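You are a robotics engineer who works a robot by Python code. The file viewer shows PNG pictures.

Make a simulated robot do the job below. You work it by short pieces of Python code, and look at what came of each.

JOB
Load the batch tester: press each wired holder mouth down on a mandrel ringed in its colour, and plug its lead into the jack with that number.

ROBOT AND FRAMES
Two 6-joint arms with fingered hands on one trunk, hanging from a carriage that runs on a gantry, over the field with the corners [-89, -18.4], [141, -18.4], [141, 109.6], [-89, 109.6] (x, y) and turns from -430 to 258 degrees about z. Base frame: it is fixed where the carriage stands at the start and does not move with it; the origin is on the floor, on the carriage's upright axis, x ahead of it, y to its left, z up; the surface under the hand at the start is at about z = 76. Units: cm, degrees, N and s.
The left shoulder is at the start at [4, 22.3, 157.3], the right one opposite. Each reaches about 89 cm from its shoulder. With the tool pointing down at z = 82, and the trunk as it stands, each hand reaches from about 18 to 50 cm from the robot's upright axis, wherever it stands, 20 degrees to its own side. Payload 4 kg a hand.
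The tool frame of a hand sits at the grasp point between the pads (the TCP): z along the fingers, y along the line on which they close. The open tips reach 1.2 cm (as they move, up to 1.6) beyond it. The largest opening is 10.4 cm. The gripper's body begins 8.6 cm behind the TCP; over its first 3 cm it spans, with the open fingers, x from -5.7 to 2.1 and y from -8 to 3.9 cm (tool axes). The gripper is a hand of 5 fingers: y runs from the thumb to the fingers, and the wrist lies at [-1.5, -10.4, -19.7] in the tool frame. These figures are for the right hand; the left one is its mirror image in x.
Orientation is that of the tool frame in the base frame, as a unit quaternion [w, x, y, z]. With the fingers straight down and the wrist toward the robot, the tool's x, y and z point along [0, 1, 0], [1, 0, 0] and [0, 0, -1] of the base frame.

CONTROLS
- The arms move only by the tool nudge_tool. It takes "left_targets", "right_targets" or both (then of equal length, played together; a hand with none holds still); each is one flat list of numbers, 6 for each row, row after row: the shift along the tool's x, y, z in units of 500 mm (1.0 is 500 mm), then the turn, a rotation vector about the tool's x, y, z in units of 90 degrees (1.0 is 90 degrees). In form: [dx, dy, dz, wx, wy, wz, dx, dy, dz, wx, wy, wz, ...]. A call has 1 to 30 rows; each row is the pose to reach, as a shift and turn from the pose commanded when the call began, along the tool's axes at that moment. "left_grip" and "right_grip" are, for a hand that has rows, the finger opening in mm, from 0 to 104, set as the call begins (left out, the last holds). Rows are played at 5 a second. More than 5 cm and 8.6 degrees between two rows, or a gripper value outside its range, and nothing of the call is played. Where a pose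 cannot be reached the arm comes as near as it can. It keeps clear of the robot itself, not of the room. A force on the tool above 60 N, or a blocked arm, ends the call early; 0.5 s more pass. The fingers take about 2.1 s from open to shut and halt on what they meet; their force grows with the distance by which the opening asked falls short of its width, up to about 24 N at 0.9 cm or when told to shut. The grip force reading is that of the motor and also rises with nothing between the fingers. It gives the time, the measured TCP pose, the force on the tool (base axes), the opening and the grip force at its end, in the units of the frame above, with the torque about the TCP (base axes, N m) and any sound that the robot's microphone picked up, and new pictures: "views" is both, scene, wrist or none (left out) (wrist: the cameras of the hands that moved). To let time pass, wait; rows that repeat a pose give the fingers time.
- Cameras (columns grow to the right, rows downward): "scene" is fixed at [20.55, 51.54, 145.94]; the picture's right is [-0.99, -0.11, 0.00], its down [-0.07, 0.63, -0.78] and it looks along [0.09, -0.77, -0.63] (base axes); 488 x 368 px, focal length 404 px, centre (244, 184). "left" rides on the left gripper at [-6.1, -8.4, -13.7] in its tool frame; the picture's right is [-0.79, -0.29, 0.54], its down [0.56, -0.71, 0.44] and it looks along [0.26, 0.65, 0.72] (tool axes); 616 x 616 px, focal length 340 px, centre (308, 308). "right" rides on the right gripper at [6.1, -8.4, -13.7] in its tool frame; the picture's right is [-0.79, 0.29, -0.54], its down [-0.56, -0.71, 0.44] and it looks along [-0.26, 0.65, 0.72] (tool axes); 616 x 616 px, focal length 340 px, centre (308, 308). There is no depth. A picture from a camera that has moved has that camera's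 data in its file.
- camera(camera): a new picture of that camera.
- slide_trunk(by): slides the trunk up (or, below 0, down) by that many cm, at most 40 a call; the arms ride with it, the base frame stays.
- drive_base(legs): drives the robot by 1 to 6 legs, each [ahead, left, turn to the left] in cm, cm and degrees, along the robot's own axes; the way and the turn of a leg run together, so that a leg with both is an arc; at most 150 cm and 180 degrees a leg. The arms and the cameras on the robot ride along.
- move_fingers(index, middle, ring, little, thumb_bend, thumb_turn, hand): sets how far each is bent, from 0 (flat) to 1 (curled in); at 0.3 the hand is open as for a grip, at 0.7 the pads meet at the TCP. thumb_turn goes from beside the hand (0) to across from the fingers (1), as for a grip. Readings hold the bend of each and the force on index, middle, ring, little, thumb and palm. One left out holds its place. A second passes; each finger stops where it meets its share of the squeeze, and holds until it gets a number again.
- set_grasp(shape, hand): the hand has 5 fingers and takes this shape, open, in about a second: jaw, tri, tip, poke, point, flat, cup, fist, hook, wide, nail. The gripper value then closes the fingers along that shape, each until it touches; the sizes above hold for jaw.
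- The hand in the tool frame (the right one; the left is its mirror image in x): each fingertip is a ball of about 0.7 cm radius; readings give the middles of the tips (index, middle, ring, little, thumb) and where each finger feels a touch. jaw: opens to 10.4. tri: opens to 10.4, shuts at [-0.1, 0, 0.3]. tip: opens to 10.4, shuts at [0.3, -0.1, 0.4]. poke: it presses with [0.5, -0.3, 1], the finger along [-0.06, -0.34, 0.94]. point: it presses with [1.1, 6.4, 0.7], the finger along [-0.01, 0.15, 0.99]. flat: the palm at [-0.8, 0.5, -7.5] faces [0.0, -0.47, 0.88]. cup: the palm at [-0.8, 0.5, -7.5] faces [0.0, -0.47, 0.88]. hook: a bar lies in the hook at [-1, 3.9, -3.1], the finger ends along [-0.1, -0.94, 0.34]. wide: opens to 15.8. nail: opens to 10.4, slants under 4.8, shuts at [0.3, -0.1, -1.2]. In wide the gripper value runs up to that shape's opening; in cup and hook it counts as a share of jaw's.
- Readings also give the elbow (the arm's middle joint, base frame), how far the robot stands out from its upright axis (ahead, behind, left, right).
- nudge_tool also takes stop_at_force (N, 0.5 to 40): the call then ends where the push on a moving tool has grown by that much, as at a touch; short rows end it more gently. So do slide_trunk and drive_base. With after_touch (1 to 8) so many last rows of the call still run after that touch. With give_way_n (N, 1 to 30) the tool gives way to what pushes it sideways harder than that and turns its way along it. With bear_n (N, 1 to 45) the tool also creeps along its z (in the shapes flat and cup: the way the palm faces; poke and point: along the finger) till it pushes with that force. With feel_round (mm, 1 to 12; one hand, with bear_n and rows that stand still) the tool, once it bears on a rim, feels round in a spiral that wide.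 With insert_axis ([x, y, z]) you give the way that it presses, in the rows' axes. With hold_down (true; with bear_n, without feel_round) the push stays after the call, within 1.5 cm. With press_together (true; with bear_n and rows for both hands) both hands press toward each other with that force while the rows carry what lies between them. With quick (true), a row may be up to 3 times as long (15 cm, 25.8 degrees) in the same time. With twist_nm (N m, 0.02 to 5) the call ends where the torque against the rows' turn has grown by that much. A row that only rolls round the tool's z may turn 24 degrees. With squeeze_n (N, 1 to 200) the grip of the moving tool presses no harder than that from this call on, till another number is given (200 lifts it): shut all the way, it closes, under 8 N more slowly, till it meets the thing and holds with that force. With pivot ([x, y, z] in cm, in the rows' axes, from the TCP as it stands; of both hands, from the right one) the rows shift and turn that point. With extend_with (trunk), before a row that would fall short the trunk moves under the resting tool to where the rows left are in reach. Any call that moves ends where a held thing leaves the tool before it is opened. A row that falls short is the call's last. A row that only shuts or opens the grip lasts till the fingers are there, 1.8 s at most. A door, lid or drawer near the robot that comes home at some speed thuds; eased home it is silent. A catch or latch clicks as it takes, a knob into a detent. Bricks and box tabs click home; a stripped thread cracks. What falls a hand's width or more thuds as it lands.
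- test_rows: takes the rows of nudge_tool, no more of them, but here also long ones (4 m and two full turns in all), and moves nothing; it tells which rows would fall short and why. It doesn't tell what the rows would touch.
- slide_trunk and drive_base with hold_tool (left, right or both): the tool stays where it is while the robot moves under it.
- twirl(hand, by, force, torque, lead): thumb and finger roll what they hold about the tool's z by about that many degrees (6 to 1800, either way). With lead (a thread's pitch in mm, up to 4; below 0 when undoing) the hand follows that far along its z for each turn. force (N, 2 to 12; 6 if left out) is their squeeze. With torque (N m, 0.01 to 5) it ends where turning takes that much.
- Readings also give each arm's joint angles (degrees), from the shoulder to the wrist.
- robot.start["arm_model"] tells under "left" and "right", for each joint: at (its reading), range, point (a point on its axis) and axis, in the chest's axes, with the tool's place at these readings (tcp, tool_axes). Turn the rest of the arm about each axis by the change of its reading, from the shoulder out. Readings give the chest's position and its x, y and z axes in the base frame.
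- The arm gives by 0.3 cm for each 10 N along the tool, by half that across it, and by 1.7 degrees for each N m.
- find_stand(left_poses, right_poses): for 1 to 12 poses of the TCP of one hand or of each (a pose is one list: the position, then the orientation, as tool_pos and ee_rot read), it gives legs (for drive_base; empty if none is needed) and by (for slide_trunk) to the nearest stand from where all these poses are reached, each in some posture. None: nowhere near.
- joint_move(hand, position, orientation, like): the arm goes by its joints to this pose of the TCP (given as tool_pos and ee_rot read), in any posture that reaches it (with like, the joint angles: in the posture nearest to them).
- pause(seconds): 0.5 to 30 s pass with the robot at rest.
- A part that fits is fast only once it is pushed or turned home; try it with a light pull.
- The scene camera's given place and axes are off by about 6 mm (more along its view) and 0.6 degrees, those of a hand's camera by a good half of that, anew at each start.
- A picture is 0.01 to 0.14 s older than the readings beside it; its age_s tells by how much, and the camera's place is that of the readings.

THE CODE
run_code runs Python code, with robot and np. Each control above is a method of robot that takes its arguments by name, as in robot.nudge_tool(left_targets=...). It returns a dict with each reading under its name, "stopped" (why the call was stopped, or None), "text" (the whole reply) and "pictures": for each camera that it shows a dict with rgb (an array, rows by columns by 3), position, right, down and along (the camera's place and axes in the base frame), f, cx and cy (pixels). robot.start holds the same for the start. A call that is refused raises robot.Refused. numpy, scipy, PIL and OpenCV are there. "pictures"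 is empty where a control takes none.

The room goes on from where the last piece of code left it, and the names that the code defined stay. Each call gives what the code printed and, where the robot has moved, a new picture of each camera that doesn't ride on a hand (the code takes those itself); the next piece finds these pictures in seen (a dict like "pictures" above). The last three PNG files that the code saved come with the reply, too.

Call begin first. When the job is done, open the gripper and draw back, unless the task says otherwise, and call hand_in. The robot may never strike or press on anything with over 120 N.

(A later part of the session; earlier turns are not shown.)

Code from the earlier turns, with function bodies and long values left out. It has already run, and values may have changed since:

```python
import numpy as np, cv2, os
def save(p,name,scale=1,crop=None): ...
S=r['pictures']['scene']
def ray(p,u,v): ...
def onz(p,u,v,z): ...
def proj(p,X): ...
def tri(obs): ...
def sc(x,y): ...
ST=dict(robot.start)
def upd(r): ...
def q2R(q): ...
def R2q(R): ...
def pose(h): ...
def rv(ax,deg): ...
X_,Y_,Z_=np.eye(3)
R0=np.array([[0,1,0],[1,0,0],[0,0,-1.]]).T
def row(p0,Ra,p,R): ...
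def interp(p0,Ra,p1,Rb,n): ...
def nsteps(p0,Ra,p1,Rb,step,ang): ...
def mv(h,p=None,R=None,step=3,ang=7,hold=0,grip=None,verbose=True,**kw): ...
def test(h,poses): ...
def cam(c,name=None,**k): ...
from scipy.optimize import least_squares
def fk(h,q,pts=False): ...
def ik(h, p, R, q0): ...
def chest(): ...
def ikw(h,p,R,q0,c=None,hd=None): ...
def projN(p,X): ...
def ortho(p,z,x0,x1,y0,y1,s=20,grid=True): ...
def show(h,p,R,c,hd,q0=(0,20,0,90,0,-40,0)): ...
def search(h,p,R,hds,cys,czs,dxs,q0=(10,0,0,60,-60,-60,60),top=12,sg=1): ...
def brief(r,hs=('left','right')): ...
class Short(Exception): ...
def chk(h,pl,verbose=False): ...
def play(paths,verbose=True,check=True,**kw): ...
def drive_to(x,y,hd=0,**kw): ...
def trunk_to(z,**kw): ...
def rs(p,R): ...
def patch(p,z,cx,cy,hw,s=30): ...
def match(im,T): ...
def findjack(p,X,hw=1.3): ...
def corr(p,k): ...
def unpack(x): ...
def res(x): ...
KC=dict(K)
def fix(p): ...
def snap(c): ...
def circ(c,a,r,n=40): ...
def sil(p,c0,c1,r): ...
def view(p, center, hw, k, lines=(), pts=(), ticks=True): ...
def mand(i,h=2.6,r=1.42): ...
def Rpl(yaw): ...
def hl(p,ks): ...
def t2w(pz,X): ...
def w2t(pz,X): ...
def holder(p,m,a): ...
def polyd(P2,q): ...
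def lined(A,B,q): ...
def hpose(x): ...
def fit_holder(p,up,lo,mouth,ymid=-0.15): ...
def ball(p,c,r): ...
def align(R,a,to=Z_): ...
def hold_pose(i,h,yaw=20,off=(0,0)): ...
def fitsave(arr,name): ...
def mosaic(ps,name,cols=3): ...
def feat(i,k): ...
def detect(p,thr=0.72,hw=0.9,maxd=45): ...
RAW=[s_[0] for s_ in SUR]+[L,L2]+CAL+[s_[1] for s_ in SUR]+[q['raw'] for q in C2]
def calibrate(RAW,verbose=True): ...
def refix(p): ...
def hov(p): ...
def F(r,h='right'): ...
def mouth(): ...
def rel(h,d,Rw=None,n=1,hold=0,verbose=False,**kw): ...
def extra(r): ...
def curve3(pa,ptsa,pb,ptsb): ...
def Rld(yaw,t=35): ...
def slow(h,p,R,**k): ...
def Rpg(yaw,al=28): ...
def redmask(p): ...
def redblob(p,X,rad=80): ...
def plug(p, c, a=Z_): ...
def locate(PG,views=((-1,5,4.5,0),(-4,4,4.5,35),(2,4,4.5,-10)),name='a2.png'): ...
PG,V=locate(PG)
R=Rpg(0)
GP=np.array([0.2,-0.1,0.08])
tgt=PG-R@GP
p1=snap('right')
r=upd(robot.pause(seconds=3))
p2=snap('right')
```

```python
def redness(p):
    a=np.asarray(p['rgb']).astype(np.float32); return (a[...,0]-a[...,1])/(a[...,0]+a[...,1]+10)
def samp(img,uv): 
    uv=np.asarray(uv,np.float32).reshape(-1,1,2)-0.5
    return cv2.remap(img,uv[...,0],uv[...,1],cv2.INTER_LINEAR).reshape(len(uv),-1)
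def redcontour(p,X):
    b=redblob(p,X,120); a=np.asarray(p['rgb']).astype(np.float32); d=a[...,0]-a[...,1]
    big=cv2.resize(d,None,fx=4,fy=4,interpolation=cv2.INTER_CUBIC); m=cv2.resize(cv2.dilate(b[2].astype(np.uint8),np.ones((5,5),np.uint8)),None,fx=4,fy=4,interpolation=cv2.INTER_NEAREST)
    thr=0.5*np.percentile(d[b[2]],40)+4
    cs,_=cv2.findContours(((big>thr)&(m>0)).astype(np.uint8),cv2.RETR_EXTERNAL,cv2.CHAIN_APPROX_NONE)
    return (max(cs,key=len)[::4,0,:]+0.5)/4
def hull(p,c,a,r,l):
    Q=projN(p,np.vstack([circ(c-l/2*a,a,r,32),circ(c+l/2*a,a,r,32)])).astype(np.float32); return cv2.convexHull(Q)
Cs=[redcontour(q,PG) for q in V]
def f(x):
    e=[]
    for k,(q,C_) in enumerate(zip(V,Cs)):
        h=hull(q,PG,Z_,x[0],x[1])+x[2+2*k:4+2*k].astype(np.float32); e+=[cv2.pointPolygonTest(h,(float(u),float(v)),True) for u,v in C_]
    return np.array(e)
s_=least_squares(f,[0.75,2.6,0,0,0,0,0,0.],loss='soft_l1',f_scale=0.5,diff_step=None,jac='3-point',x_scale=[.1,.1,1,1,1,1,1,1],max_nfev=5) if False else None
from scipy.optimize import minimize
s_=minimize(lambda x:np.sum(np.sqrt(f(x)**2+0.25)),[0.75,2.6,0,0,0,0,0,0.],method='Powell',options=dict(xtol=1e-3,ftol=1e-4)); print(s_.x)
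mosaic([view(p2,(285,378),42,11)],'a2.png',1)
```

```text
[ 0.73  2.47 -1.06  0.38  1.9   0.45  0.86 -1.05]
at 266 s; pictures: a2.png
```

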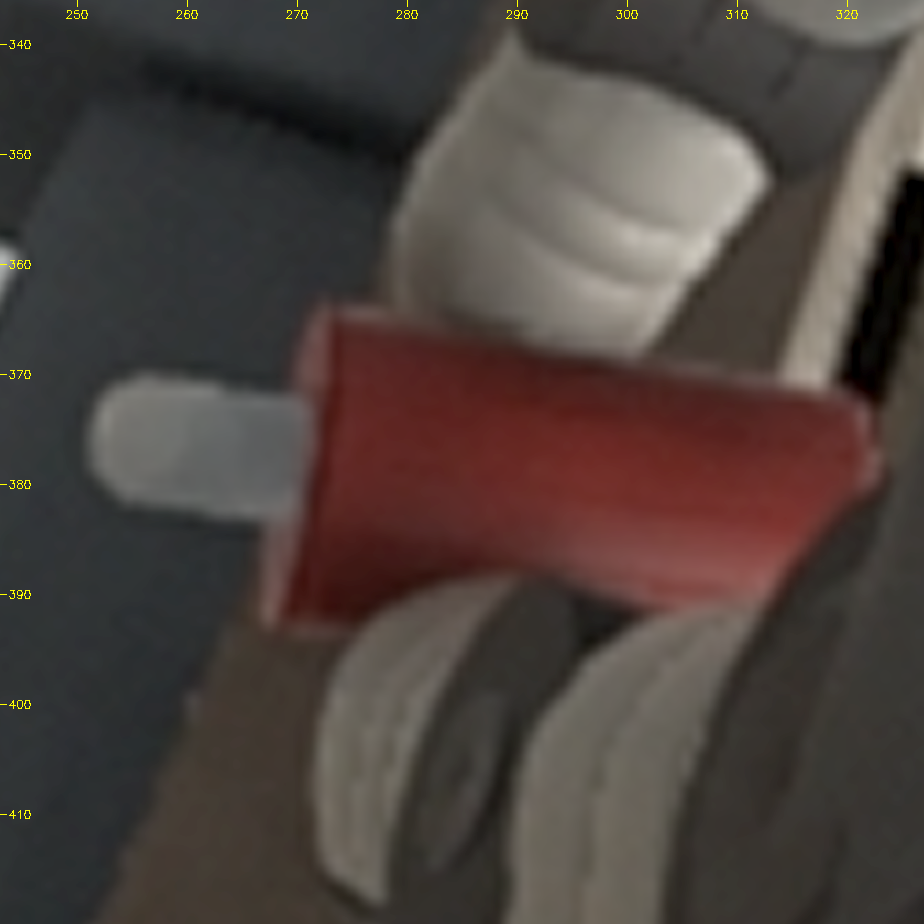

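```python
print(ST['right_bend'])
ims=[]
for tt in (0.96,0.93):
    r=upd(robot.move_fingers(hand='right',thumb_turn=tt)); brief(r,('right',)); print(ST['right_fingertips'],ST['right_bend'])
    ims.append(view(snap('right'),(285,378),60,7))
    if r['stopped']: break
mosaic(ims,'a2.png',2)
```

```text
[0.68, 1.0, 1.0, 1.0, 0.64, 1.0]
t=266.6 stop=None
  right: p=[53.4, 16.62, 75.45] F=[0.17, -0.04, -0.28] T=[0.0, 0.01, 0.0] w=1.05 gf=4.7 ff=[4.4, 0.1, 0.0, 0.0, 4.4, 0.0] j=[-3, 4, 0, 68, -78, -44, 30]
  !! right_touch: [[0.71, 0.51, 0.38], None, None, None, [0.53, -0.92, 0.47]]
[[0.57, 1.04, 0.35], [-0.94, -0.22, -5.81], [-2.7, -0.48, -6.44], [-4.24, -0.73, -7.04], [0.63, -1.56, 0.3]] [0.67, 1.0, 1.0, 1.0, 0.64, 0.97]
t=267.6 stop=None
  right: p=[53.4, 16.63, 75.45] F=[0.02, 0.02, 0.02] T=[0.01, -0.01, -0.01] w=1.07 gf=3.2 ff=[3.1, 0.0, 0.0, 0.1, 3.3, 0.0] j=[-3, 4, 0, 68, -78, -44, 30]
  !! right_touch: [[0.56, 0.52, 0.45], None, None, None, [0.81, -0.99, 0.4]]
[[0.57, 1.04, 0.35], [-0.94, -0.22, -5.81], [-2.7, -0.48, -6.44], [-4.24, -0.73, -7.04], [0.79, -1.52, 0.19]] [0.68, 1.0, 1.0, 1.0, 0.64, 0.96]
at 268 s; pictures: scene, a2.png
```

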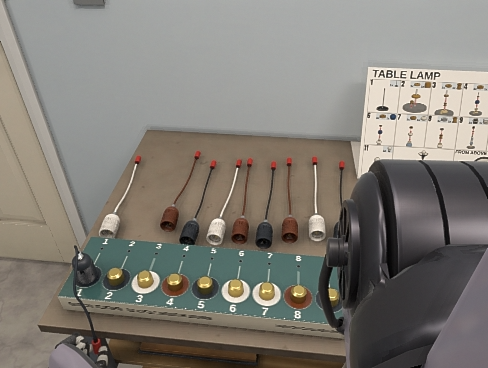

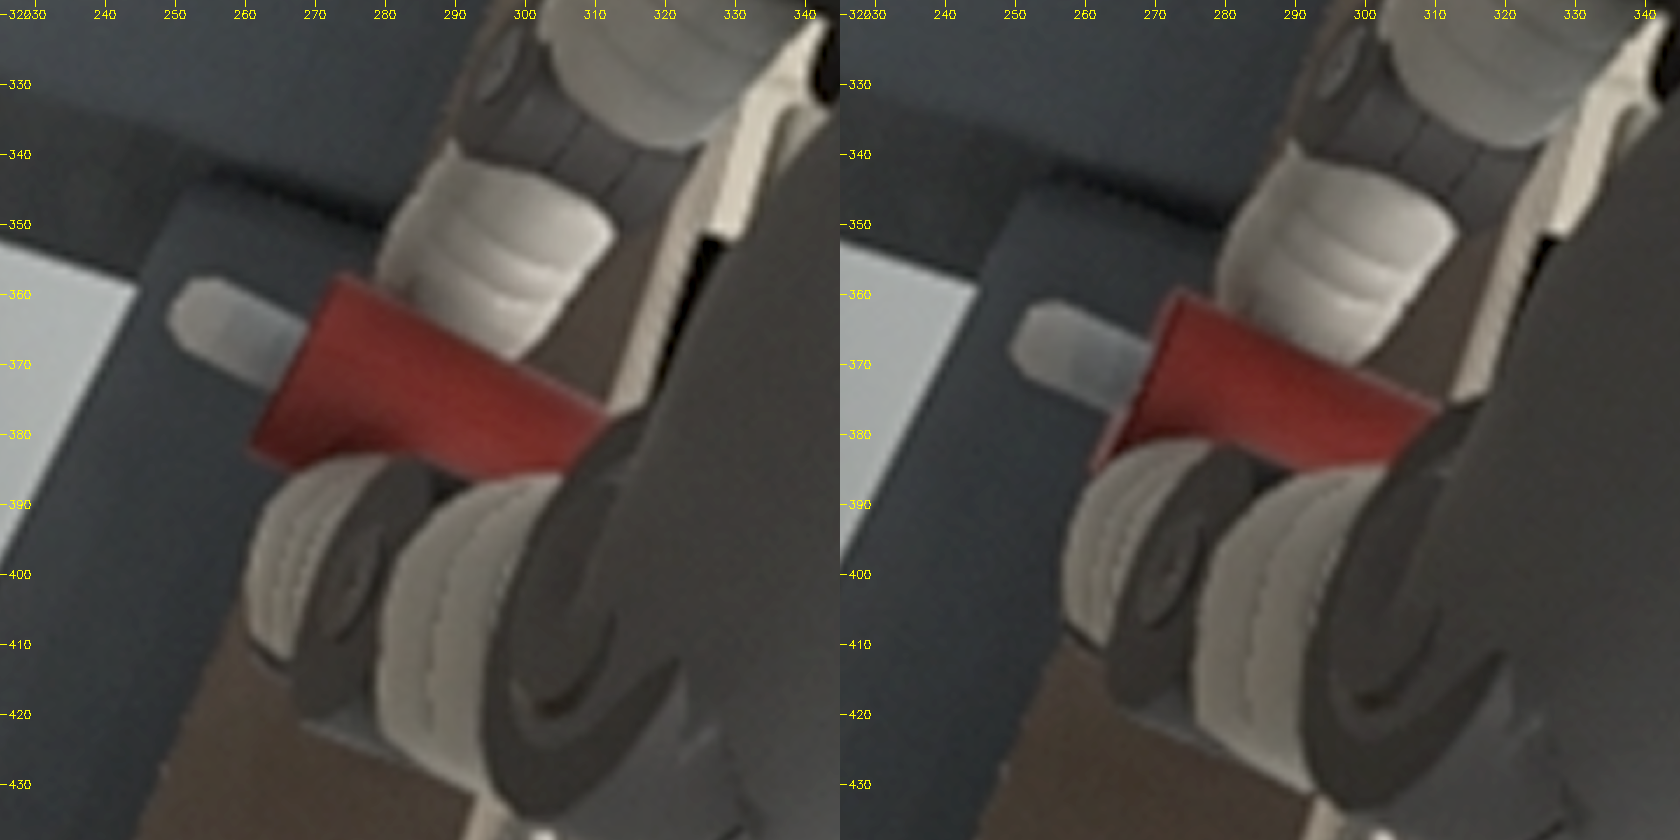

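```python
ims=[]
for b in (0.72,0.8):
    r=upd(robot.move_fingers(hand='right',index=b+0.03,thumb_bend=b,thumb_turn=0.96)); brief(r,('right',)); print(ST['right_fingertips'],ST['right_bend'])
    ims.append(view(snap('right'),(285,378),60,7))
    if r['stopped']: break
mosaic(ims,'a2.png',2)
```

```text
t=268.8 stop=None
  right: p=[53.4, 16.63, 75.45] F=[0.09, 0.0, -0.08] T=[0.03, -0.01, 0.01] w=0.0 gf=0.0 ff=[0.1, 0.0, 0.0, 0.0, 0.0, 0.0] j=[-3, 4, 0, 68, -78, -44, 30]
[[0.65, 0.2, 0.04], [-0.94, -0.22, -5.81], [-2.7, -0.48, -6.44], [-4.24, -0.73, -7.04], [0.41, -1.31, 0.47]] [0.72, 1.0, 1.0, 1.0, 0.7, 0.99]
t=269.9 stop=None
  right: p=[53.4, 16.63, 75.45] F=[0.11, 0.05, -0.12] T=[-0.02, 0.04, -0.02] w=0.0 gf=0.0 ff=[0.0, 0.0, 0.0, 0.0, 0.0, 0.0] j=[-3, 4, 0, 68, -78, -44, 30]
[[0.55, 0.51, 0.09], [-0.94, -0.22, -5.81], [-2.7, -0.48, -6.44], [-4.24, -0.73, -7.04], [0.68, -0.46, 0.23]] [0.72, 1.0, 1.0, 1.0, 0.72, 0.99]
at 270 s; pictures: scene, a2.png
```

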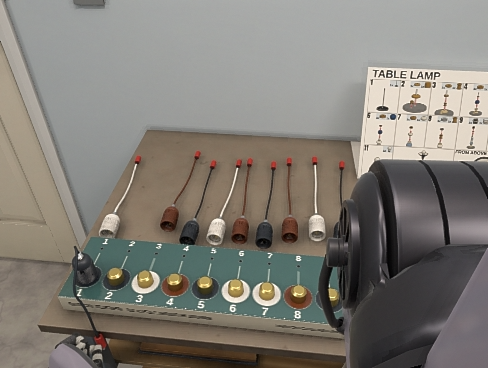

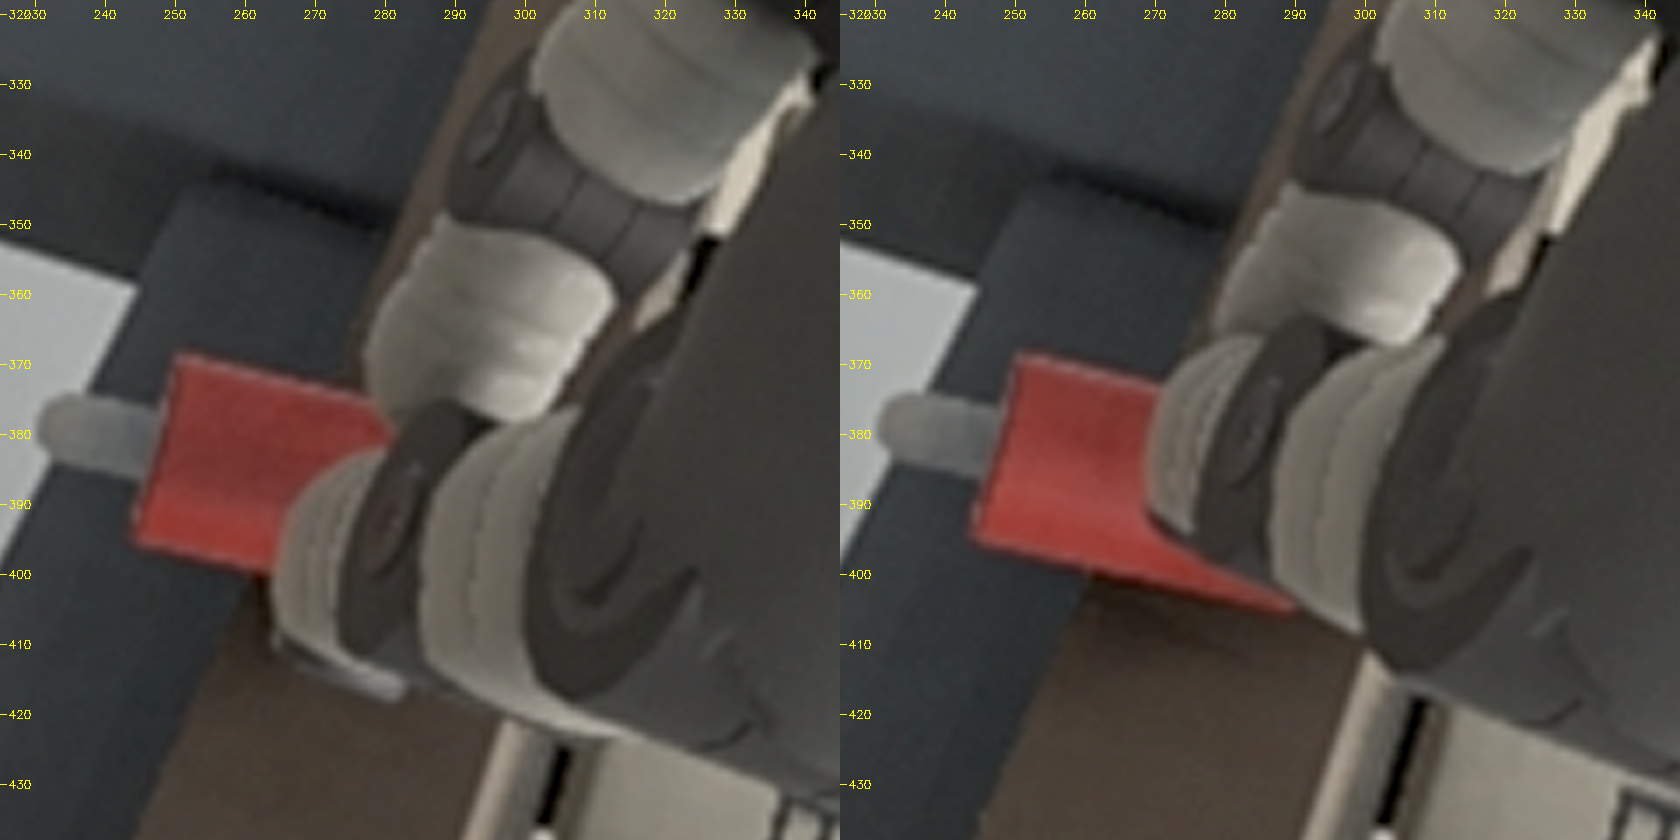

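```python
mv('right',(53.4,21,79),Rpg(0),step=1.5,verbose=False)
r=upd(robot.set_grasp(shape='tri',hand='right'))
mv('right',(52,20,90),Rpg(0,50),step=2,verbose=False,grip=28)
trunk_to(140)
c,_=chest()
RPARK=(np.array([44,-36,-42.]),Rld(0,15))
mv('right',c+RPARK[0],RPARK[1],step=2.5)
c,_=chest(); mv('left',c+(42,30,-42),R0,step=3)
drive_to(2,0)
C3=[]
def ls(p,R):
    try: mv('left',p,R,verbose=False,hold=1)
    except Short as e: print(str(e)[:200]); return
    C3.append(snap('left')); print(ST['left_tool_pos'],np.round(ST['left_joint angles']))
ls((46,20,95),Rpg(0,60))
ls((46,15,88),Rpg(0,35))
ls((44,16,87),Rpg(25,30))
ls((48,20,84),Rpg(0,10))
ls((46,20,90),Rpg(-35,30))
ls((46,22,94),rv(Y_,20)@Rpg(0,60))
mosaic(C3,'a1.png',3)
```

```text
t=277.9 stop=None
  right: p=[52.04, 23.98, 98.2] F=[0.3, -0.2, -0.1] T=[0.0, 0.02, 0.02] w=2.88 gf=0.1 ff=[0.1, 0.0, 0.0, 0.0, 0.1, 0.0] j=[-11, 39, 0, 118, 40, -62, 23]
t=279.5 stop=None
  left: p=[49.99, 89.97, 97.87] F=[-0.6, -1.0, -0.2] T=[0.01, 0.0, 0.0] w=4.49 gf=0.0 ff=[0.1, 0.0, 0.0, 0.1, 0.0, 0.0] j=[-8, 9, 0, 126, 6, -80, 6]
base [1.99, -0.27, 139.91] 0.1 None
[46.09, 19.92, 94.96] [ -8.   8.   0. 118.  31. -69.  15.]
[46.06, 15.0, 87.98] [ -8.  11.   0.  98.  65. -52.   2.]
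[43.92, 15.89, 87.22] [-20.   3.   0. 104.  53. -28.  15.]
[47.95, 19.84, 83.86] [ 12.  19.   0.  46. 116. -66. -34.]
[46.04, 20.32, 89.95] [ 17.  20.   0.  67.  85. -90. -24.]
[46.04, 21.92, 93.97] [  3.  12.   0. 110.  35. -89.  23.]
at 293 s; pictures: scene, a1.png
```

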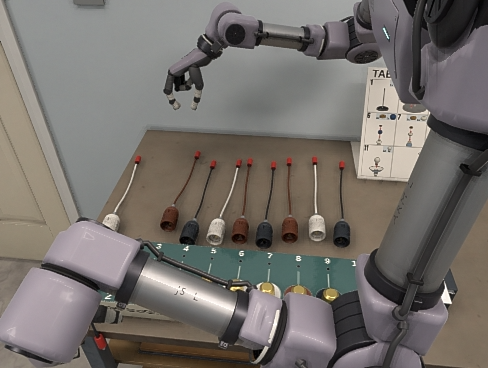

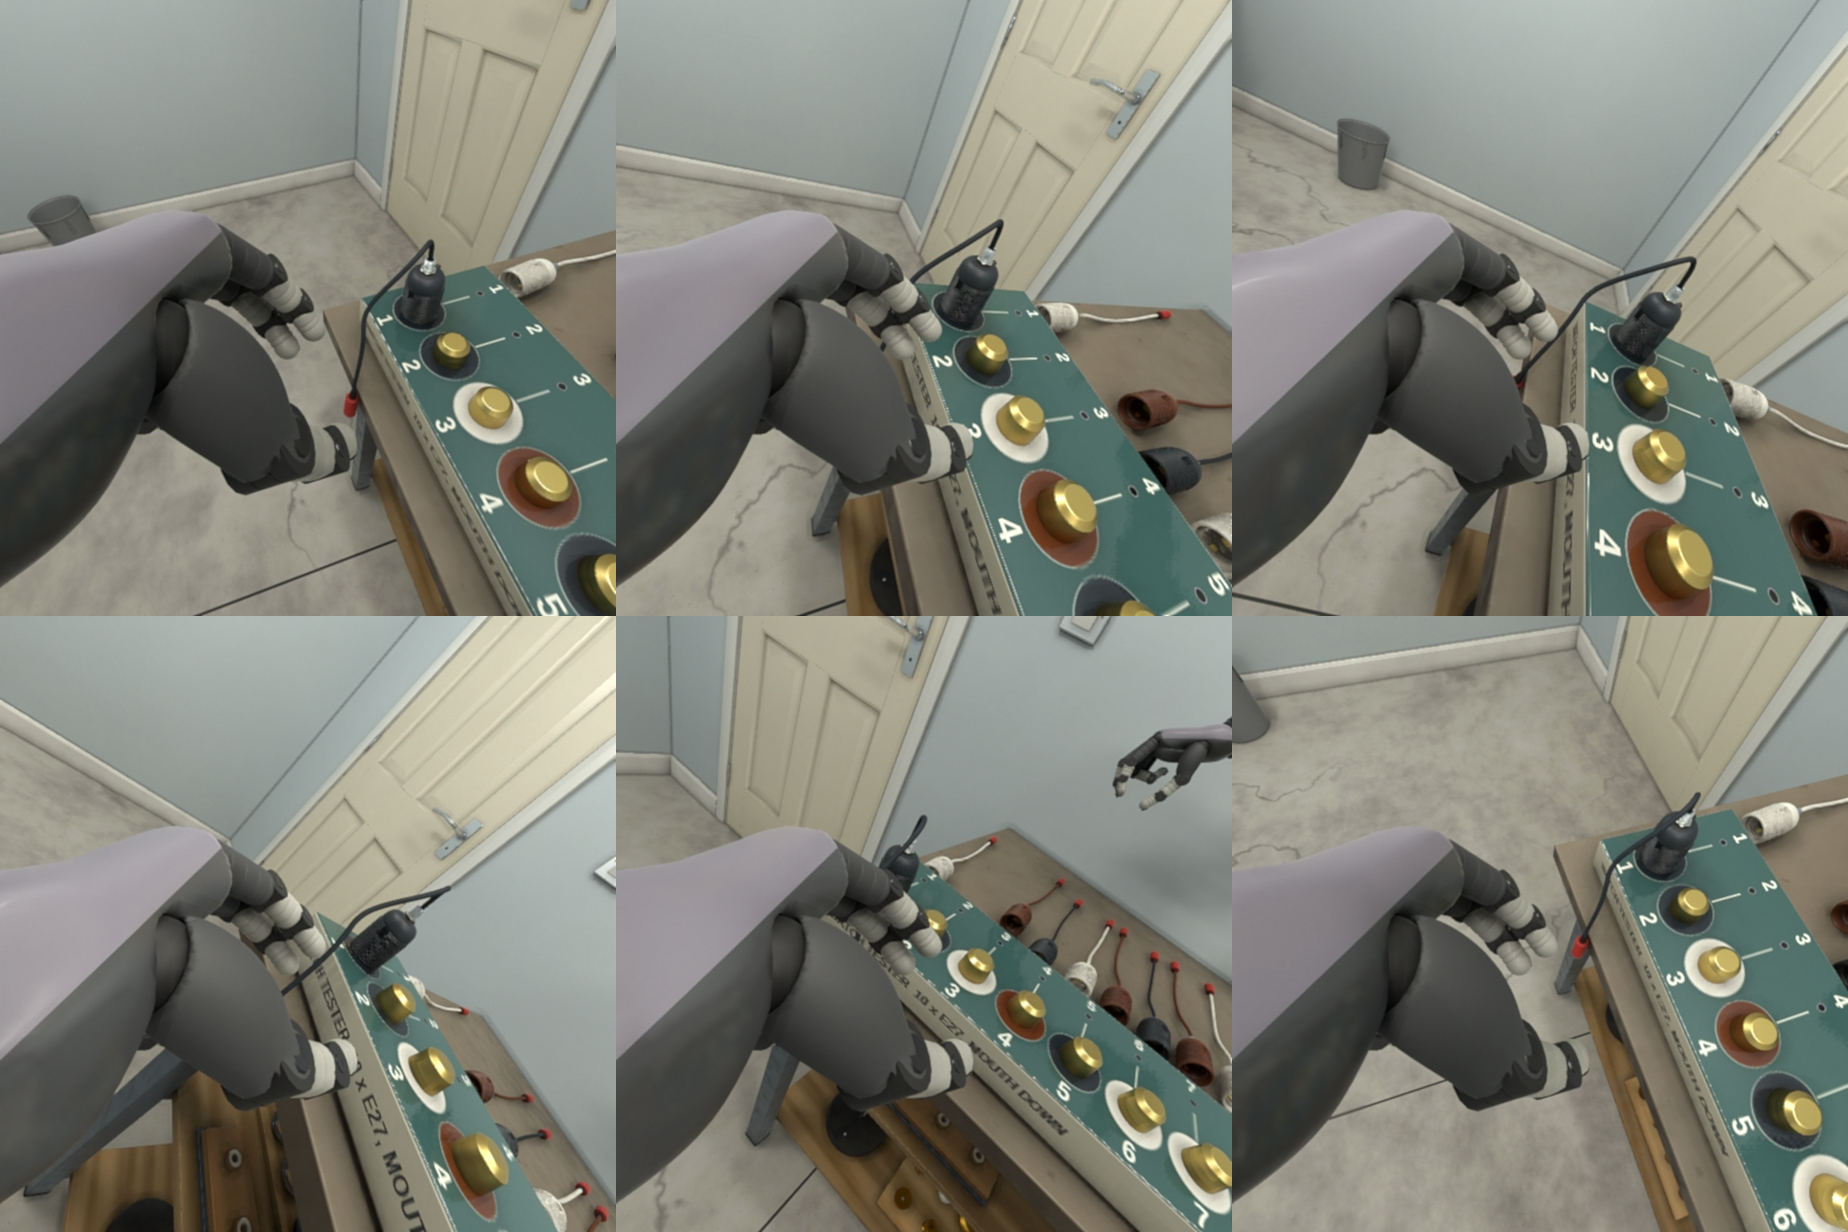

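```python
RAW+=[q['raw'] for q in C3]
Kn,Jn,THn=calibrate(RAW,verbose=False)
KC.update(Kn); J=Jn; TH=THn; ZT=J[0][2]; M=[j+7.4*np.array([-np.sin(TH),np.cos(TH),0]) for j in J]
C3=[refix(q) for q in C3]
print(J[0],M[0],J[9],M[9])
print('kink',tri([(C3[0],364,312),(C3[2],353,297),(C3[5],383,252)]))
for o in curve3(C3[5],[(383,252),(377,275),(368,292),(358,310)],C3[0],[(385,285),(372,299),(364,312),(363,335),(361,360),(357,385),(353,396)]): print(o)
# scene camera: jacks from the start picture
S['c']='scene'
O=[]
for i in range(10):
    uv=proj(S,J[i]); g=np.asarray(S['rgb']).astype(float)[...,1]
    u0,v0=int(uv[0]),int(uv[1]); w=cv2.GaussianBlur(g,(0,0),0.8)[v0-4:v0+5,u0-5:u0+6]; k=np.unravel_index(w.argmin(),w.shape); vv,uu=v0-4+k[0],u0-5+k[1]
    ww=np.clip(np.median(w)-g[vv-2:vv+3,uu-2:uu+3]-5,0,None); yy,xx=np.mgrid[-2:3,-2:3]
    O.append((J[i],np.array([uu+0.5+(ww*xx).sum()/ww.sum(),vv+0.5+(ww*yy).sum()/ww.sum()])))
print([np.round(uv-proj(S,X),1) for X,uv in O])
s_=least_squares(lambda k:np.r_[np.concatenate([proj(corr(S,k),X)-uv for X,uv in O])/0.3,k/0.6],np.zeros(6),loss='soft_l1'); KC['scene']=s_.x; print(s_.x,np.abs(s_.fun[:20]).max()*0.3)
```

```text
{'left': array([-0.13, -0.04,  0.39, -0.07,  0.09,  0.02]), 'right': array([ 0.24, -0.07, -0.45,  0.04,  0.16,  0.22])} [58.01 -2.35 80.95 -0.51] median err 0.15537180319806648
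[58.01 -2.35 80.95] [58.08  5.05 80.95] [ 4.02 -1.87 80.95] [ 4.08  5.53 80.95]
kink (array([56.65, 12.03, 84.67]), [array([1.8, 2.4]), array([ 3.4, -0.8]), array([-4.2, -0.6])])
(array([55.23, 12.83, 87.16]), np.float64(0.0))
(array([54.15, 13.38, 85.48]), np.float64(0.0))
(array([54.45, 13.22, 81.37]), np.float64(0.0))
(array([54.57, 13.33, 76.55]), np.float64(0.0))
[array([ 4.6, -1.4]), array([ 4.6, -1.6]), array([ 4.3, -1.7]), array([ 4., -2.]), array([ 3.6, -2.1]), array([ 3.5, -2.3]), array([ 3.1, -2.6]), array([ 2.8, -2.8]), array([ 2.4, -2.9]), array([ 2.1, -2.9])]
[-0.44  0.02 -0.86 -0.2  -0.1   0.31] 0.1443424241398219
at 293 s; pictures: none, as the robot has not moved
```

```python
mv('left',(50,24,88),Rpg(0,20),step=2,verbose=False)
r=upd(robot.set_grasp(shape='tip',hand='left'))
drive_to(8,2); trunk_to(136)
mv('left',(55,23,81),Rpg(0,15),step=2,hold=3,grip=28)
p1=snap('left'); s1=snap('scene')
mv('left',(57,19,82.5),Rpg(-20,15),step=2,hold=3)
p2=snap('left')
mosaic([view(p1,(55,13,82),150,2),view(p2,(55,13,82),150,2),view(s1,(55,13,82),60,5)],'a1.png',3)
```

```text
base [7.88, 2.04, 139.85] 0.0 None
t=299.9 stop=None
  left: p=[54.83, 23.11, 80.97] F=[-0.14, -0.16, 0.18] T=[0.0, 0.01, -0.01] w=2.98 gf=0.0 ff=[0.0, 0.0, 0.0, 0.0, 0.0, 0.0] j=[9, 20, 0, 57, 110, -61, -29]
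t=301.4 stop=None
  left: p=[56.92, 19.11, 82.62] F=[-0.39, 0.04, -0.23] T=[-0.01, -0.01, -0.01] w=2.65 gf=0.1 ff=[0.1, 0.1, 0.0, 0.0, 0.0, 0.1] j=[35, 15, 0, 20, 96, -82, -41]
at 301 s; pictures: scene, a1.png
```

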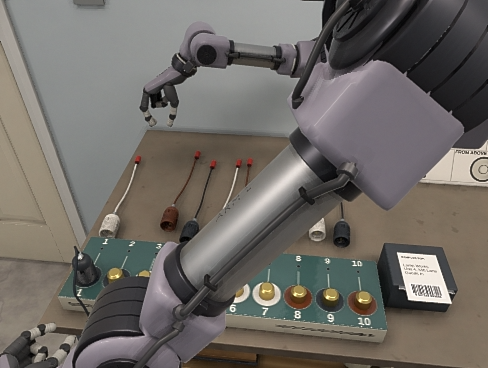

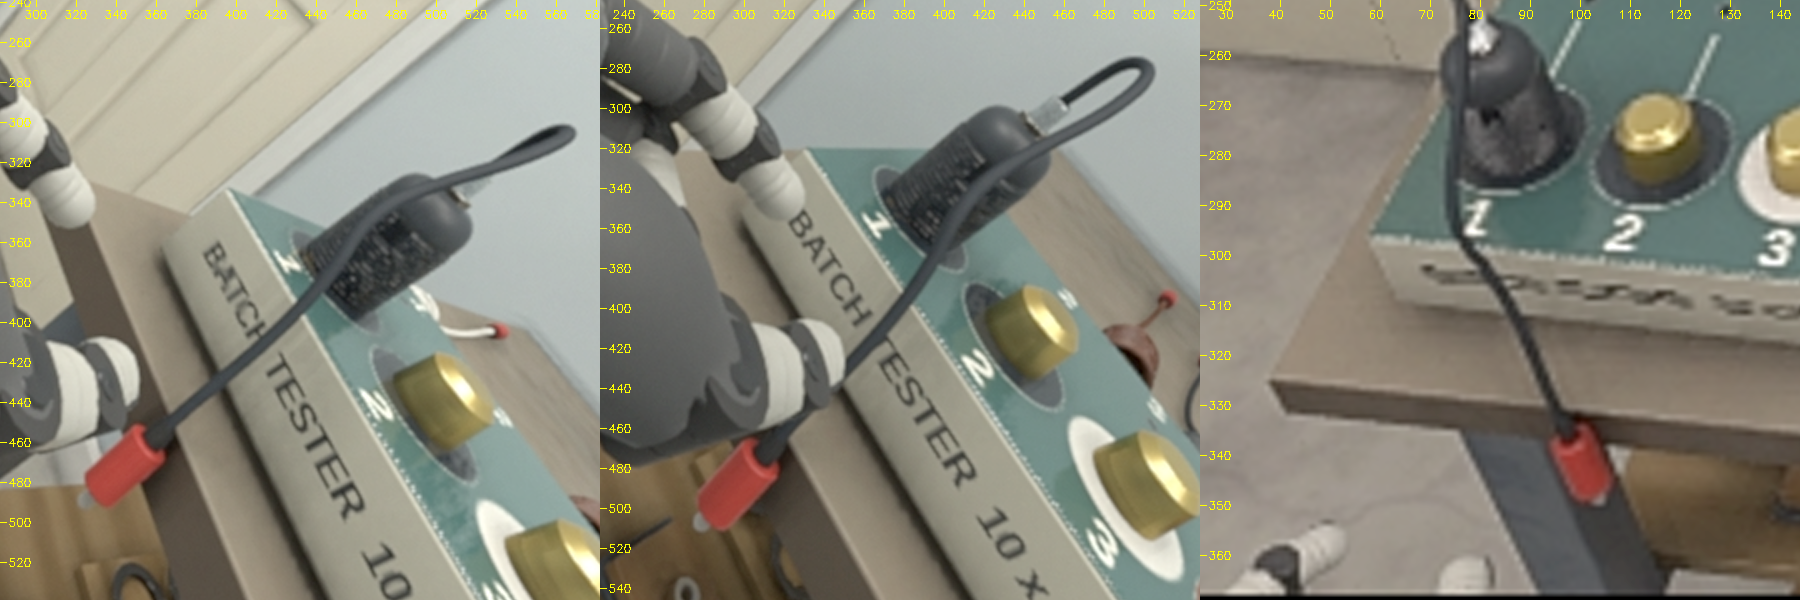

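```python
A=[(364.5,452.5),(397,424.5),(427,396),(447,372.5),(462,351),(482,335)]
B=[(318,463.5),(353,428.5),(378,397.5),(395.5,371),(410.5,346),(428,330)]
Sc=[(97,334),(91,322),(84,308.6),(77,298),(74.4,289),(75,270)]
for a_,b_ in zip(curve3(p1,A,s1,Sc),curve3(p2,B,s1,Sc)): print(a_,b_)
for o in curve3(p1,A,p2,B): print(o)
```

```text
(array([53.73, 14.14, 75.83]), np.float64(0.0)) (array([53.82, 14.08, 76.15]), np.float64(0.0))
(array([54.14, 13.84, 78.93]), np.float64(0.0)) (array([54.32, 13.69, 79.63]), np.float64(0.1))
(array([54.71, 13.38, 81.6 ]), np.float64(0.0)) (array([54.96, 13.12, 82.  ]), np.float64(0.0))
(array([55.39, 12.89, 83.42]), np.float64(0.0)) (array([55.62, 12.75, 83.81]), np.float64(0.1))
(array([56.35, 11.96, 84.8 ]), np.float64(0.0)) (array([56.37, 11.86, 85.23]), np.float64(0.1))
(array([58.45,  7.27, 85.68]), np.float64(0.2)) (array([56.62, 10.91, 86.47]), np.float64(0.0))
(array([53.94, 13.55, 75.41]), np.float64(3.4))
(array([54.23, 13.59, 78.79]), np.float64(0.0))
(array([54.88, 12.94, 81.42]), np.float64(0.0))
(array([55.52, 12.58, 83.32]), np.float64(0.0))
(array([56.06, 12.64, 84.96]), np.float64(0.1))
(array([56.44, 11.9 , 86.43]), np.float64(0.0))
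at 301 s; pictures: none, as the robot has not moved
```

```python
PL=np.array([55.0,13.1,82.2]); R=Rpg(0,15); tgt=PL-R@np.array([-0.3,0,0.15])
mv('left',tgt+[0,3,0],R,step=1,verbose=False)
r=mv('left',tgt,R,step=0.6,hold=1,stop_at_force=3)
r=rel('left',(0,0,0),hold=3,left_grip=0,squeeze_n=10,verbose=True)
p1=snap('left')
r=slow('left',(53.5,13,92),Rpg(0,15))
p2=snap('left'); s1=snap('scene')
mosaic([view(p1,(360,380),150,2),view(p2,(360,380),150,2),view(s1,(54,13,88),60,5)],'a1.png',3)
for c in((6,4,140),(0,4,140),(-4,4,140),(0,4,146)):
    show('left',(50,2,98),Rpg(-10,15),c,0,(0,10,0,90,80,-60,0)); show('right',(50,2,89.7),Rld(15,35),c,0,(0,10,0,90,40,-60,0))
```

```text
t=304.6 stop=None
  left: p=[55.1, 13.38, 82.01] F=[-0.1, -0.4, 0.2] T=[0.03, -0.01, 0.01] w=2.65 gf=0.1 ff=[0.0, 0.1, 0.0, 0.1, 0.0, 0.1] j=[4, 10, 0, 71, 97, -54, -19]
t=306.8 stop=None
  left: p=[55.09, 13.36, 82.0] F=[0.16, -0.09, 0.12] T=[-0.01, 0.02, 0.03] w=0.01 gf=10.5 ff=[0.1, 0.0, 0.1, 0.1, 0.1, 0.0] j=[4, 10, 0, 71, 97, -54, -19]
t=311.4 stop=None
  left: p=[53.5, 13.01, 92.0] F=[-0.5, 0.3, 0.6] T=[-0.02, 0.02, 0.0] w=0.01 gf=9.5 ff=[0.0, 0.1, 0.1, 0.0, 0.1, 0.0] j=[-6, 11, 0, 100, 83, -52, 6]
left c [  6   4 140] 0 q [ -3. -10.   0. 102.  63. -67.   6.] e 0.0 elbow [ 11.28  20.54 105.96] wrist [ 43.08  22.95 101.67]
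right c [  6   4 140] 0 q [ -2. -19.   0. 101.  22. -71. -11.] e 0.0 elbow [ 11.87  -7.13 107.36] wrist [ 43.15 -12.82 105.  ]
left c [  0   4 140] 0 q [  7.  -8.   0.  90.  65. -65.   5.] e 0.0 elbow [ 11.3   21.51 106.57] wrist [ 43.08  22.95 101.67]
right c [  0   4 140] 0 q [  8. -16.   0.  90.  24. -68.  -8.] e 0.0 elbow [ 11.61  -8.89 107.64] wrist [ 43.15 -12.82 105.  ]
left c [ -4   4 140] 0 q [ 14.  -7.   0.  81.  67. -63.   3.] e 0.0 elbow [ 11.46  22.13 107.67] wrist [ 43.08  22.95 101.67]
right c [ -4   4 140] 0 q [ 15. -14.   0.  81.  26. -66.  -7.] e 0.0 elbow [ 11.57  -9.93 108.54] wrist [ 43.15 -12.82 105.  ]
left c [  0   4 146] 0 q [ 10.  -6.   0.  76.  73. -61.  -7.] e 0.0 elbow [ 12.85  22.73 112.79] wrist [ 43.09  22.95 101.67]
right c [  0   4 146] 0 q [  9. -13.   0.  78.  29. -59. -13.] e 0.0 elbow [ 12.44 -10.37 113.45] wrist [ 43.15 -12.82 105.  ]
at 312 s; pictures: scene, a1.png
```

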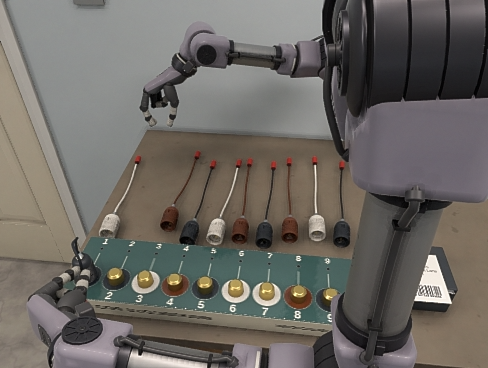

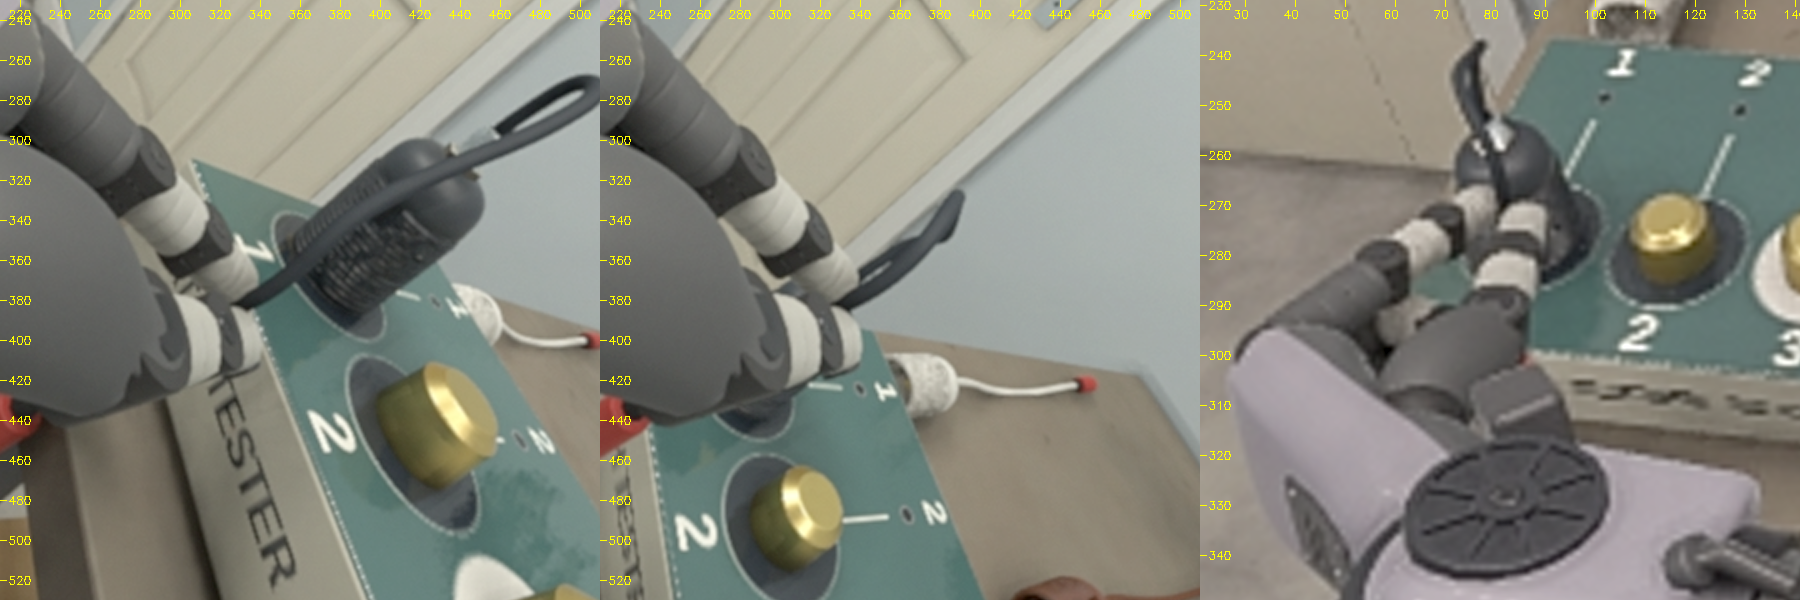

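```python
drive_to(0,0,hold_tool='left'); trunk_to(145,hold_tool='left')
slow('left',(50,9,97),Rpg(-10,8))
slow('left',(50,3,97),Rpg(-20,0))
drive_to(0,5,hold_tool='left')
PG=np.array([50,3,88.5]); V=[]
for pp,R in (((47,-8,92),Rld(10,35)),((53,-7,92),Rld(50,35))):
    mv('right',pp,R,step=2,hold=2); V.append(snap('right'))
s1=snap('scene')
mosaic([view(V[0],PG,150,2),view(V[1],PG,150,2),view(s1,PG,60,5)],'a1.png',3)
```

```text
base [0.08, -0.02, 136.1] -0.1 None
t=319.4 stop=None
  left: p=[50.08, 8.98, 96.93] F=[0.4, -0.5, -1.0] T=[-0.01, -0.01, -0.03] w=0.01 gf=9.9 ff=[0.0, 0.0, 0.0, 0.0, 0.0, 0.0] j=[12, 9, 0, 68, 96, -66, -12]
t=322.3 stop=None
  left: p=[49.98, 3.02, 97.0] F=[-0.1, 0.9, -0.4] T=[0.0, 0.03, 0.01] w=0.01 gf=9.7 ff=[0.1, 0.0, 0.0, 0.0, 0.0, 0.0] j=[25, 4, 0, 44, 99, -76, -22]
base [-0.12, 4.85, 145.02] 0.0 None
t=327.4 stop=None
  right: p=[47.15, -7.87, 92.04] F=[0.01, 0.27, -0.31] T=[0.01, -0.02, -0.01] w=2.88 gf=0.1 ff=[0.1, 0.1, 0.0, 0.1, 0.1, 0.1] j=[1, -1, 0, 96, 38, -65, -5]
t=329.2 stop=None
  right: p=[52.87, -7.06, 92.13] F=[-0.35, 0.28, 0.15] T=[-0.01, 0.02, -0.03] w=2.88 gf=0.0 ff=[0.0, 0.0, 0.0, 0.0, 0.0, 0.1] j=[35, 1, 0, 49, 50, -85, -44]
at 329 s; pictures: scene, a1.png
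```

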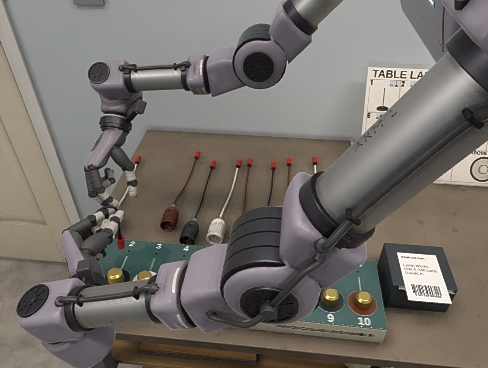

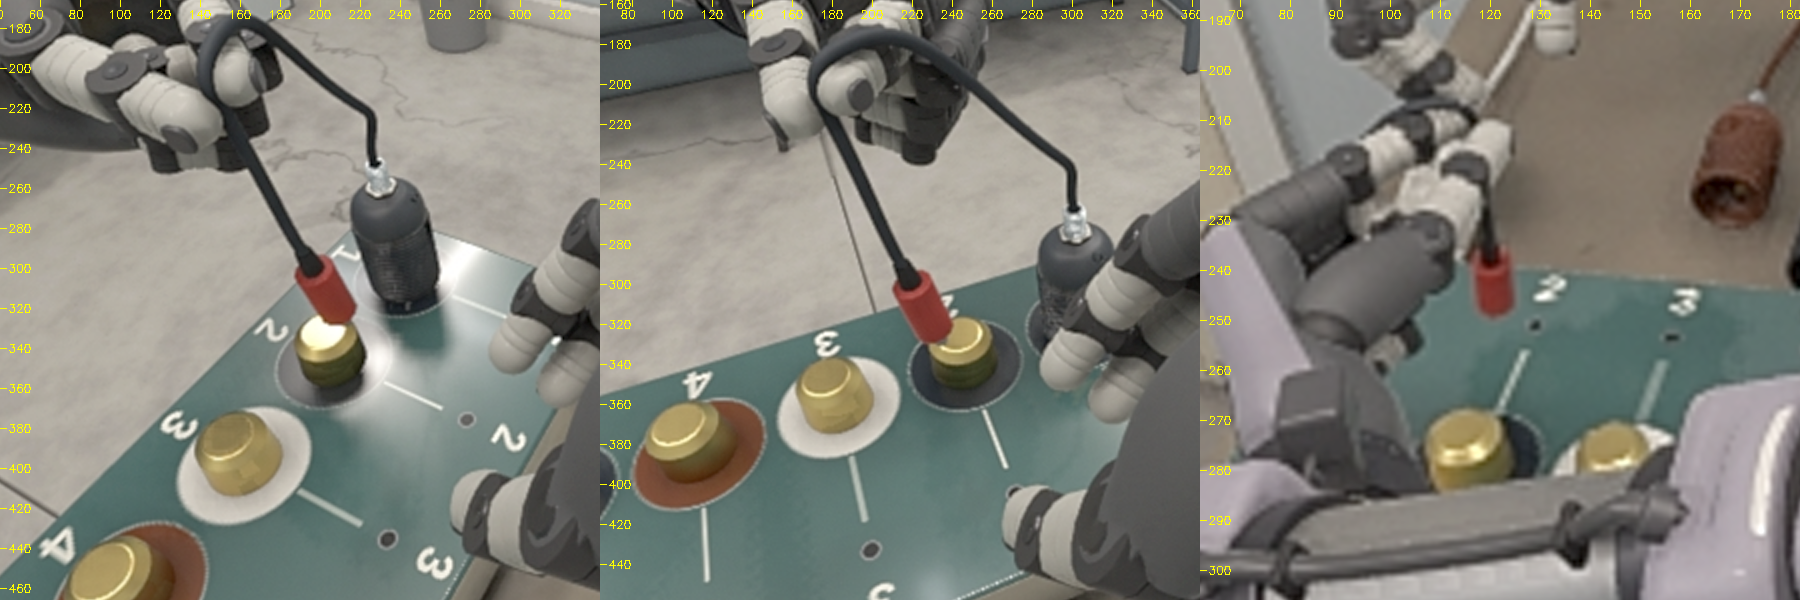

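```python
bl=[redblob(q,PG) for q in V+[s1]]
PG,e=tri([(q,*b[0]) for q,b in zip(V+[s1],bl) if b]); print(PG,e)
def plug(p,c,a=Z_):
    c=np.array(c,float);a=np.array(a,float)
    return [circ(c-1.25*a,a,0.74),circ(c+1.25*a,a,0.74)]+sil(p,c-1.25*a,c+1.25*a,0.74)+sil(p,c-2.25*a,c-1.25*a,0.3)
GP=np.array([-0.336,-0.1,0.62]); R=Rld(25,35); tgt=PG-R@GP; back=rv(Z_,25)@np.array([0,-1,0.])
mv('right',tgt+3.5*back,R,step=1.5,hold=2,verbose=False,grip=32)
p0=snap('right')
r=mv('right',tgt,R,step=0.5,hold=3,stop_at_force=2.5); print(ST['left_force'])
p1=snap('right')
r=rel('right',(0,0,0),hold=4,right_grip=0,squeeze_n=15,verbose=True); print(ST['right_fingertips'])
p2=snap('right')
mosaic([view(q,(285,365),80,3.9,plug(q,PG)) for q in (p0,p1,p2)],'a2.png',3)
```

```text
[50.7   2.24 88.54] [array([0.3, 1. ]), array([-0.3, -0.6]), array([-0.2, -0.1])]
t=333.6 stop=None
  right: p=[50.81, 2.29, 89.13] F=[-0.13, -0.16, 0.2] T=[-0.01, 0.0, 0.0] w=3.17 gf=0.0 ff=[0.1, 0.0, 0.0, 0.0, 0.0, 0.0] j=[16, -10, 0, 72, 36, -66, -21]
[-0.1, -0.1, -0.3]
t=335.7 stop=None
  right: p=[50.81, 2.28, 89.14] F=[-0.13, -0.08, 0.26] T=[0.01, -0.01, 0.01] w=0.72 gf=10.3 ff=[4.4, 5.6, 0.0, 0.1, 10.0, 0.1] j=[16, -10, 0, 72, 36, -66, -21]
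  !! right_touch: [[0.3, 0.3, 0.21], [-0.79, 0.47, 0.49], None, None, [0.04, -1.0, 0.24]]
[[0.54, 0.75, 0.42], [-1.01, 0.94, 0.35], [-2.62, -0.71, -6.18], [-4.16, -0.9, -6.56], [0.0, -1.45, 0.3]]
at 336 s; pictures: scene, a2.png
```

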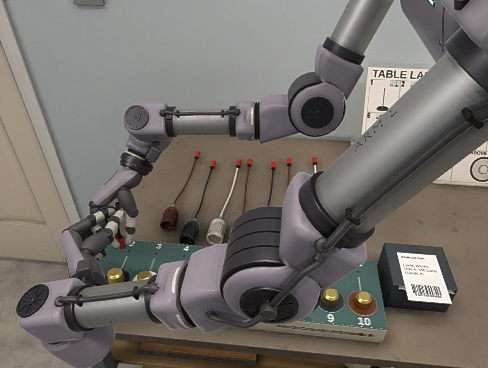

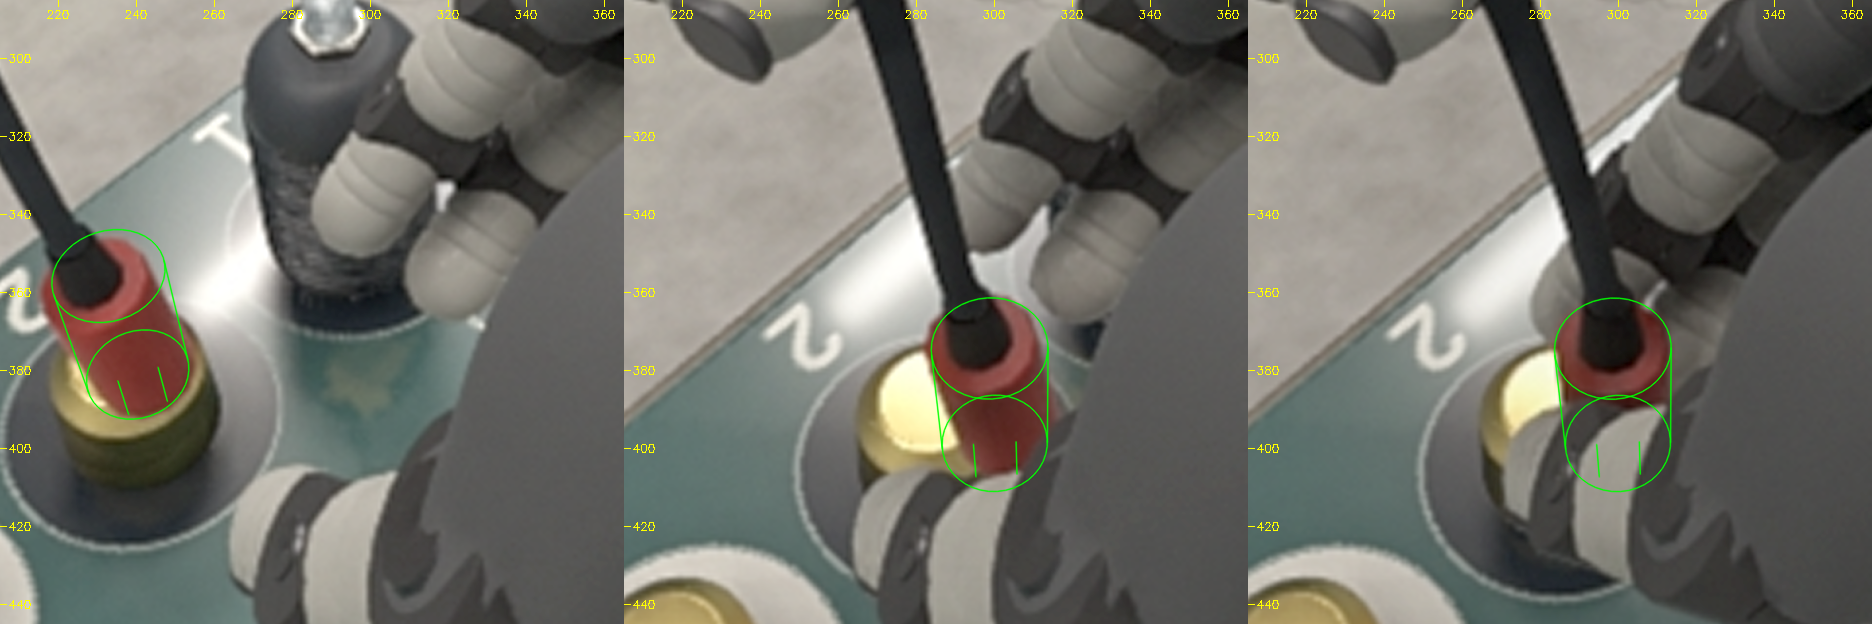

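```python
r=rel('left',(0,0,0),hold=3,left_grip=35)
p0,Ra=pose('left'); slow('left',p0-Ra[:,2]*9+[0,0,0],Ra)
def lookpose(X,R,d=20,uv=(430,330)):
    al=np.array([0.26,0.65,0.72]);rt=np.array([-0.79,-0.29,0.54]);dn=np.array([0.56,-0.71,0.44])
    v=al+rt*(uv[0]-308)/340+dn*(uv[1]-308)/340; v/=np.linalg.norm(v)
    return np.array(X)-R@(np.array([-6.1,-8.4,-13.7])+d*v)
slow('right',(50,1,95),Rld(10,35))
def seeplug(R,d=22):
    X=t2w(pose('right'),GP); mv('left',lookpose(X,R,d),R,step=1.5,hold=2,stop_at_force=5); q=snap('left'); q['rt']=pose('right'); return q
aP=np.array([0.574,0,-0.819])
def pview(q,c=None,a=None,hw=45,k=7):
    c=GP if c is None else c; a=aP if a is None else a
    return view(q,t2w(q['rt'],c-0.7*a),hw,k,plug(q,t2w(q['rt'],c),q['rt'][1]@a))
v1=seeplug(Rpg(-25,10))
slow('right',(50,-1,95),Rld(55,35))
v2=seeplug(Rpg(-10,10))
mosaic([pview(v1),pview(v2)],'a1.png',2); mosaic([v1,v2],'a2.png',2)
```

```text
Traceback (most recent call last):
  File "code60", line 3, in <module>
    p0,Ra=pose('left'); slow('left',p0-Ra[:,2]*9+[0,0,0],Ra)
                        ~~~~^^^^^^^^^^^^^^^^^^^^^^^^^^^^^^^^
  File "code41", line 5, in slow
    def slow(h,p,R,**k): return mv(h,p,R,step=0.9,ang=4,stop_at_force=5,**k)
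                                ~~^^^^^^^^^^^^^^^^^^^^^^^^^^^^^^^^^^^^^^^^^^
  File "code3", line 45, in mv
    r=play({h:pl[:30]},verbose=verbose,**kw); pl=pl[30:]
  File "code13", line 17, in play
    if 'would fall short' in t: raise Short(t)
                                ^^^^^^^^^^^^^^
Short: left hand would fall short: row 7, 8, 9, 10 (row 7: the arm is stretched; short by 0.3 cm and 0.0 degrees; the last pose is in reach with the trunk moved by -10.0 cm; with extend_with the robot looks for a place from which the rows are in reach)
left fingertips at the last pose, as now bent (base frame): [[55.2, 10.3, 97.8], [54.3, 16.0, 96.0], [54.3, 16.9, 94.4], [54.3, 17.6, 92.8], [50.6, 12.0, 97.0]]
at 340 s; pictures: scene
```

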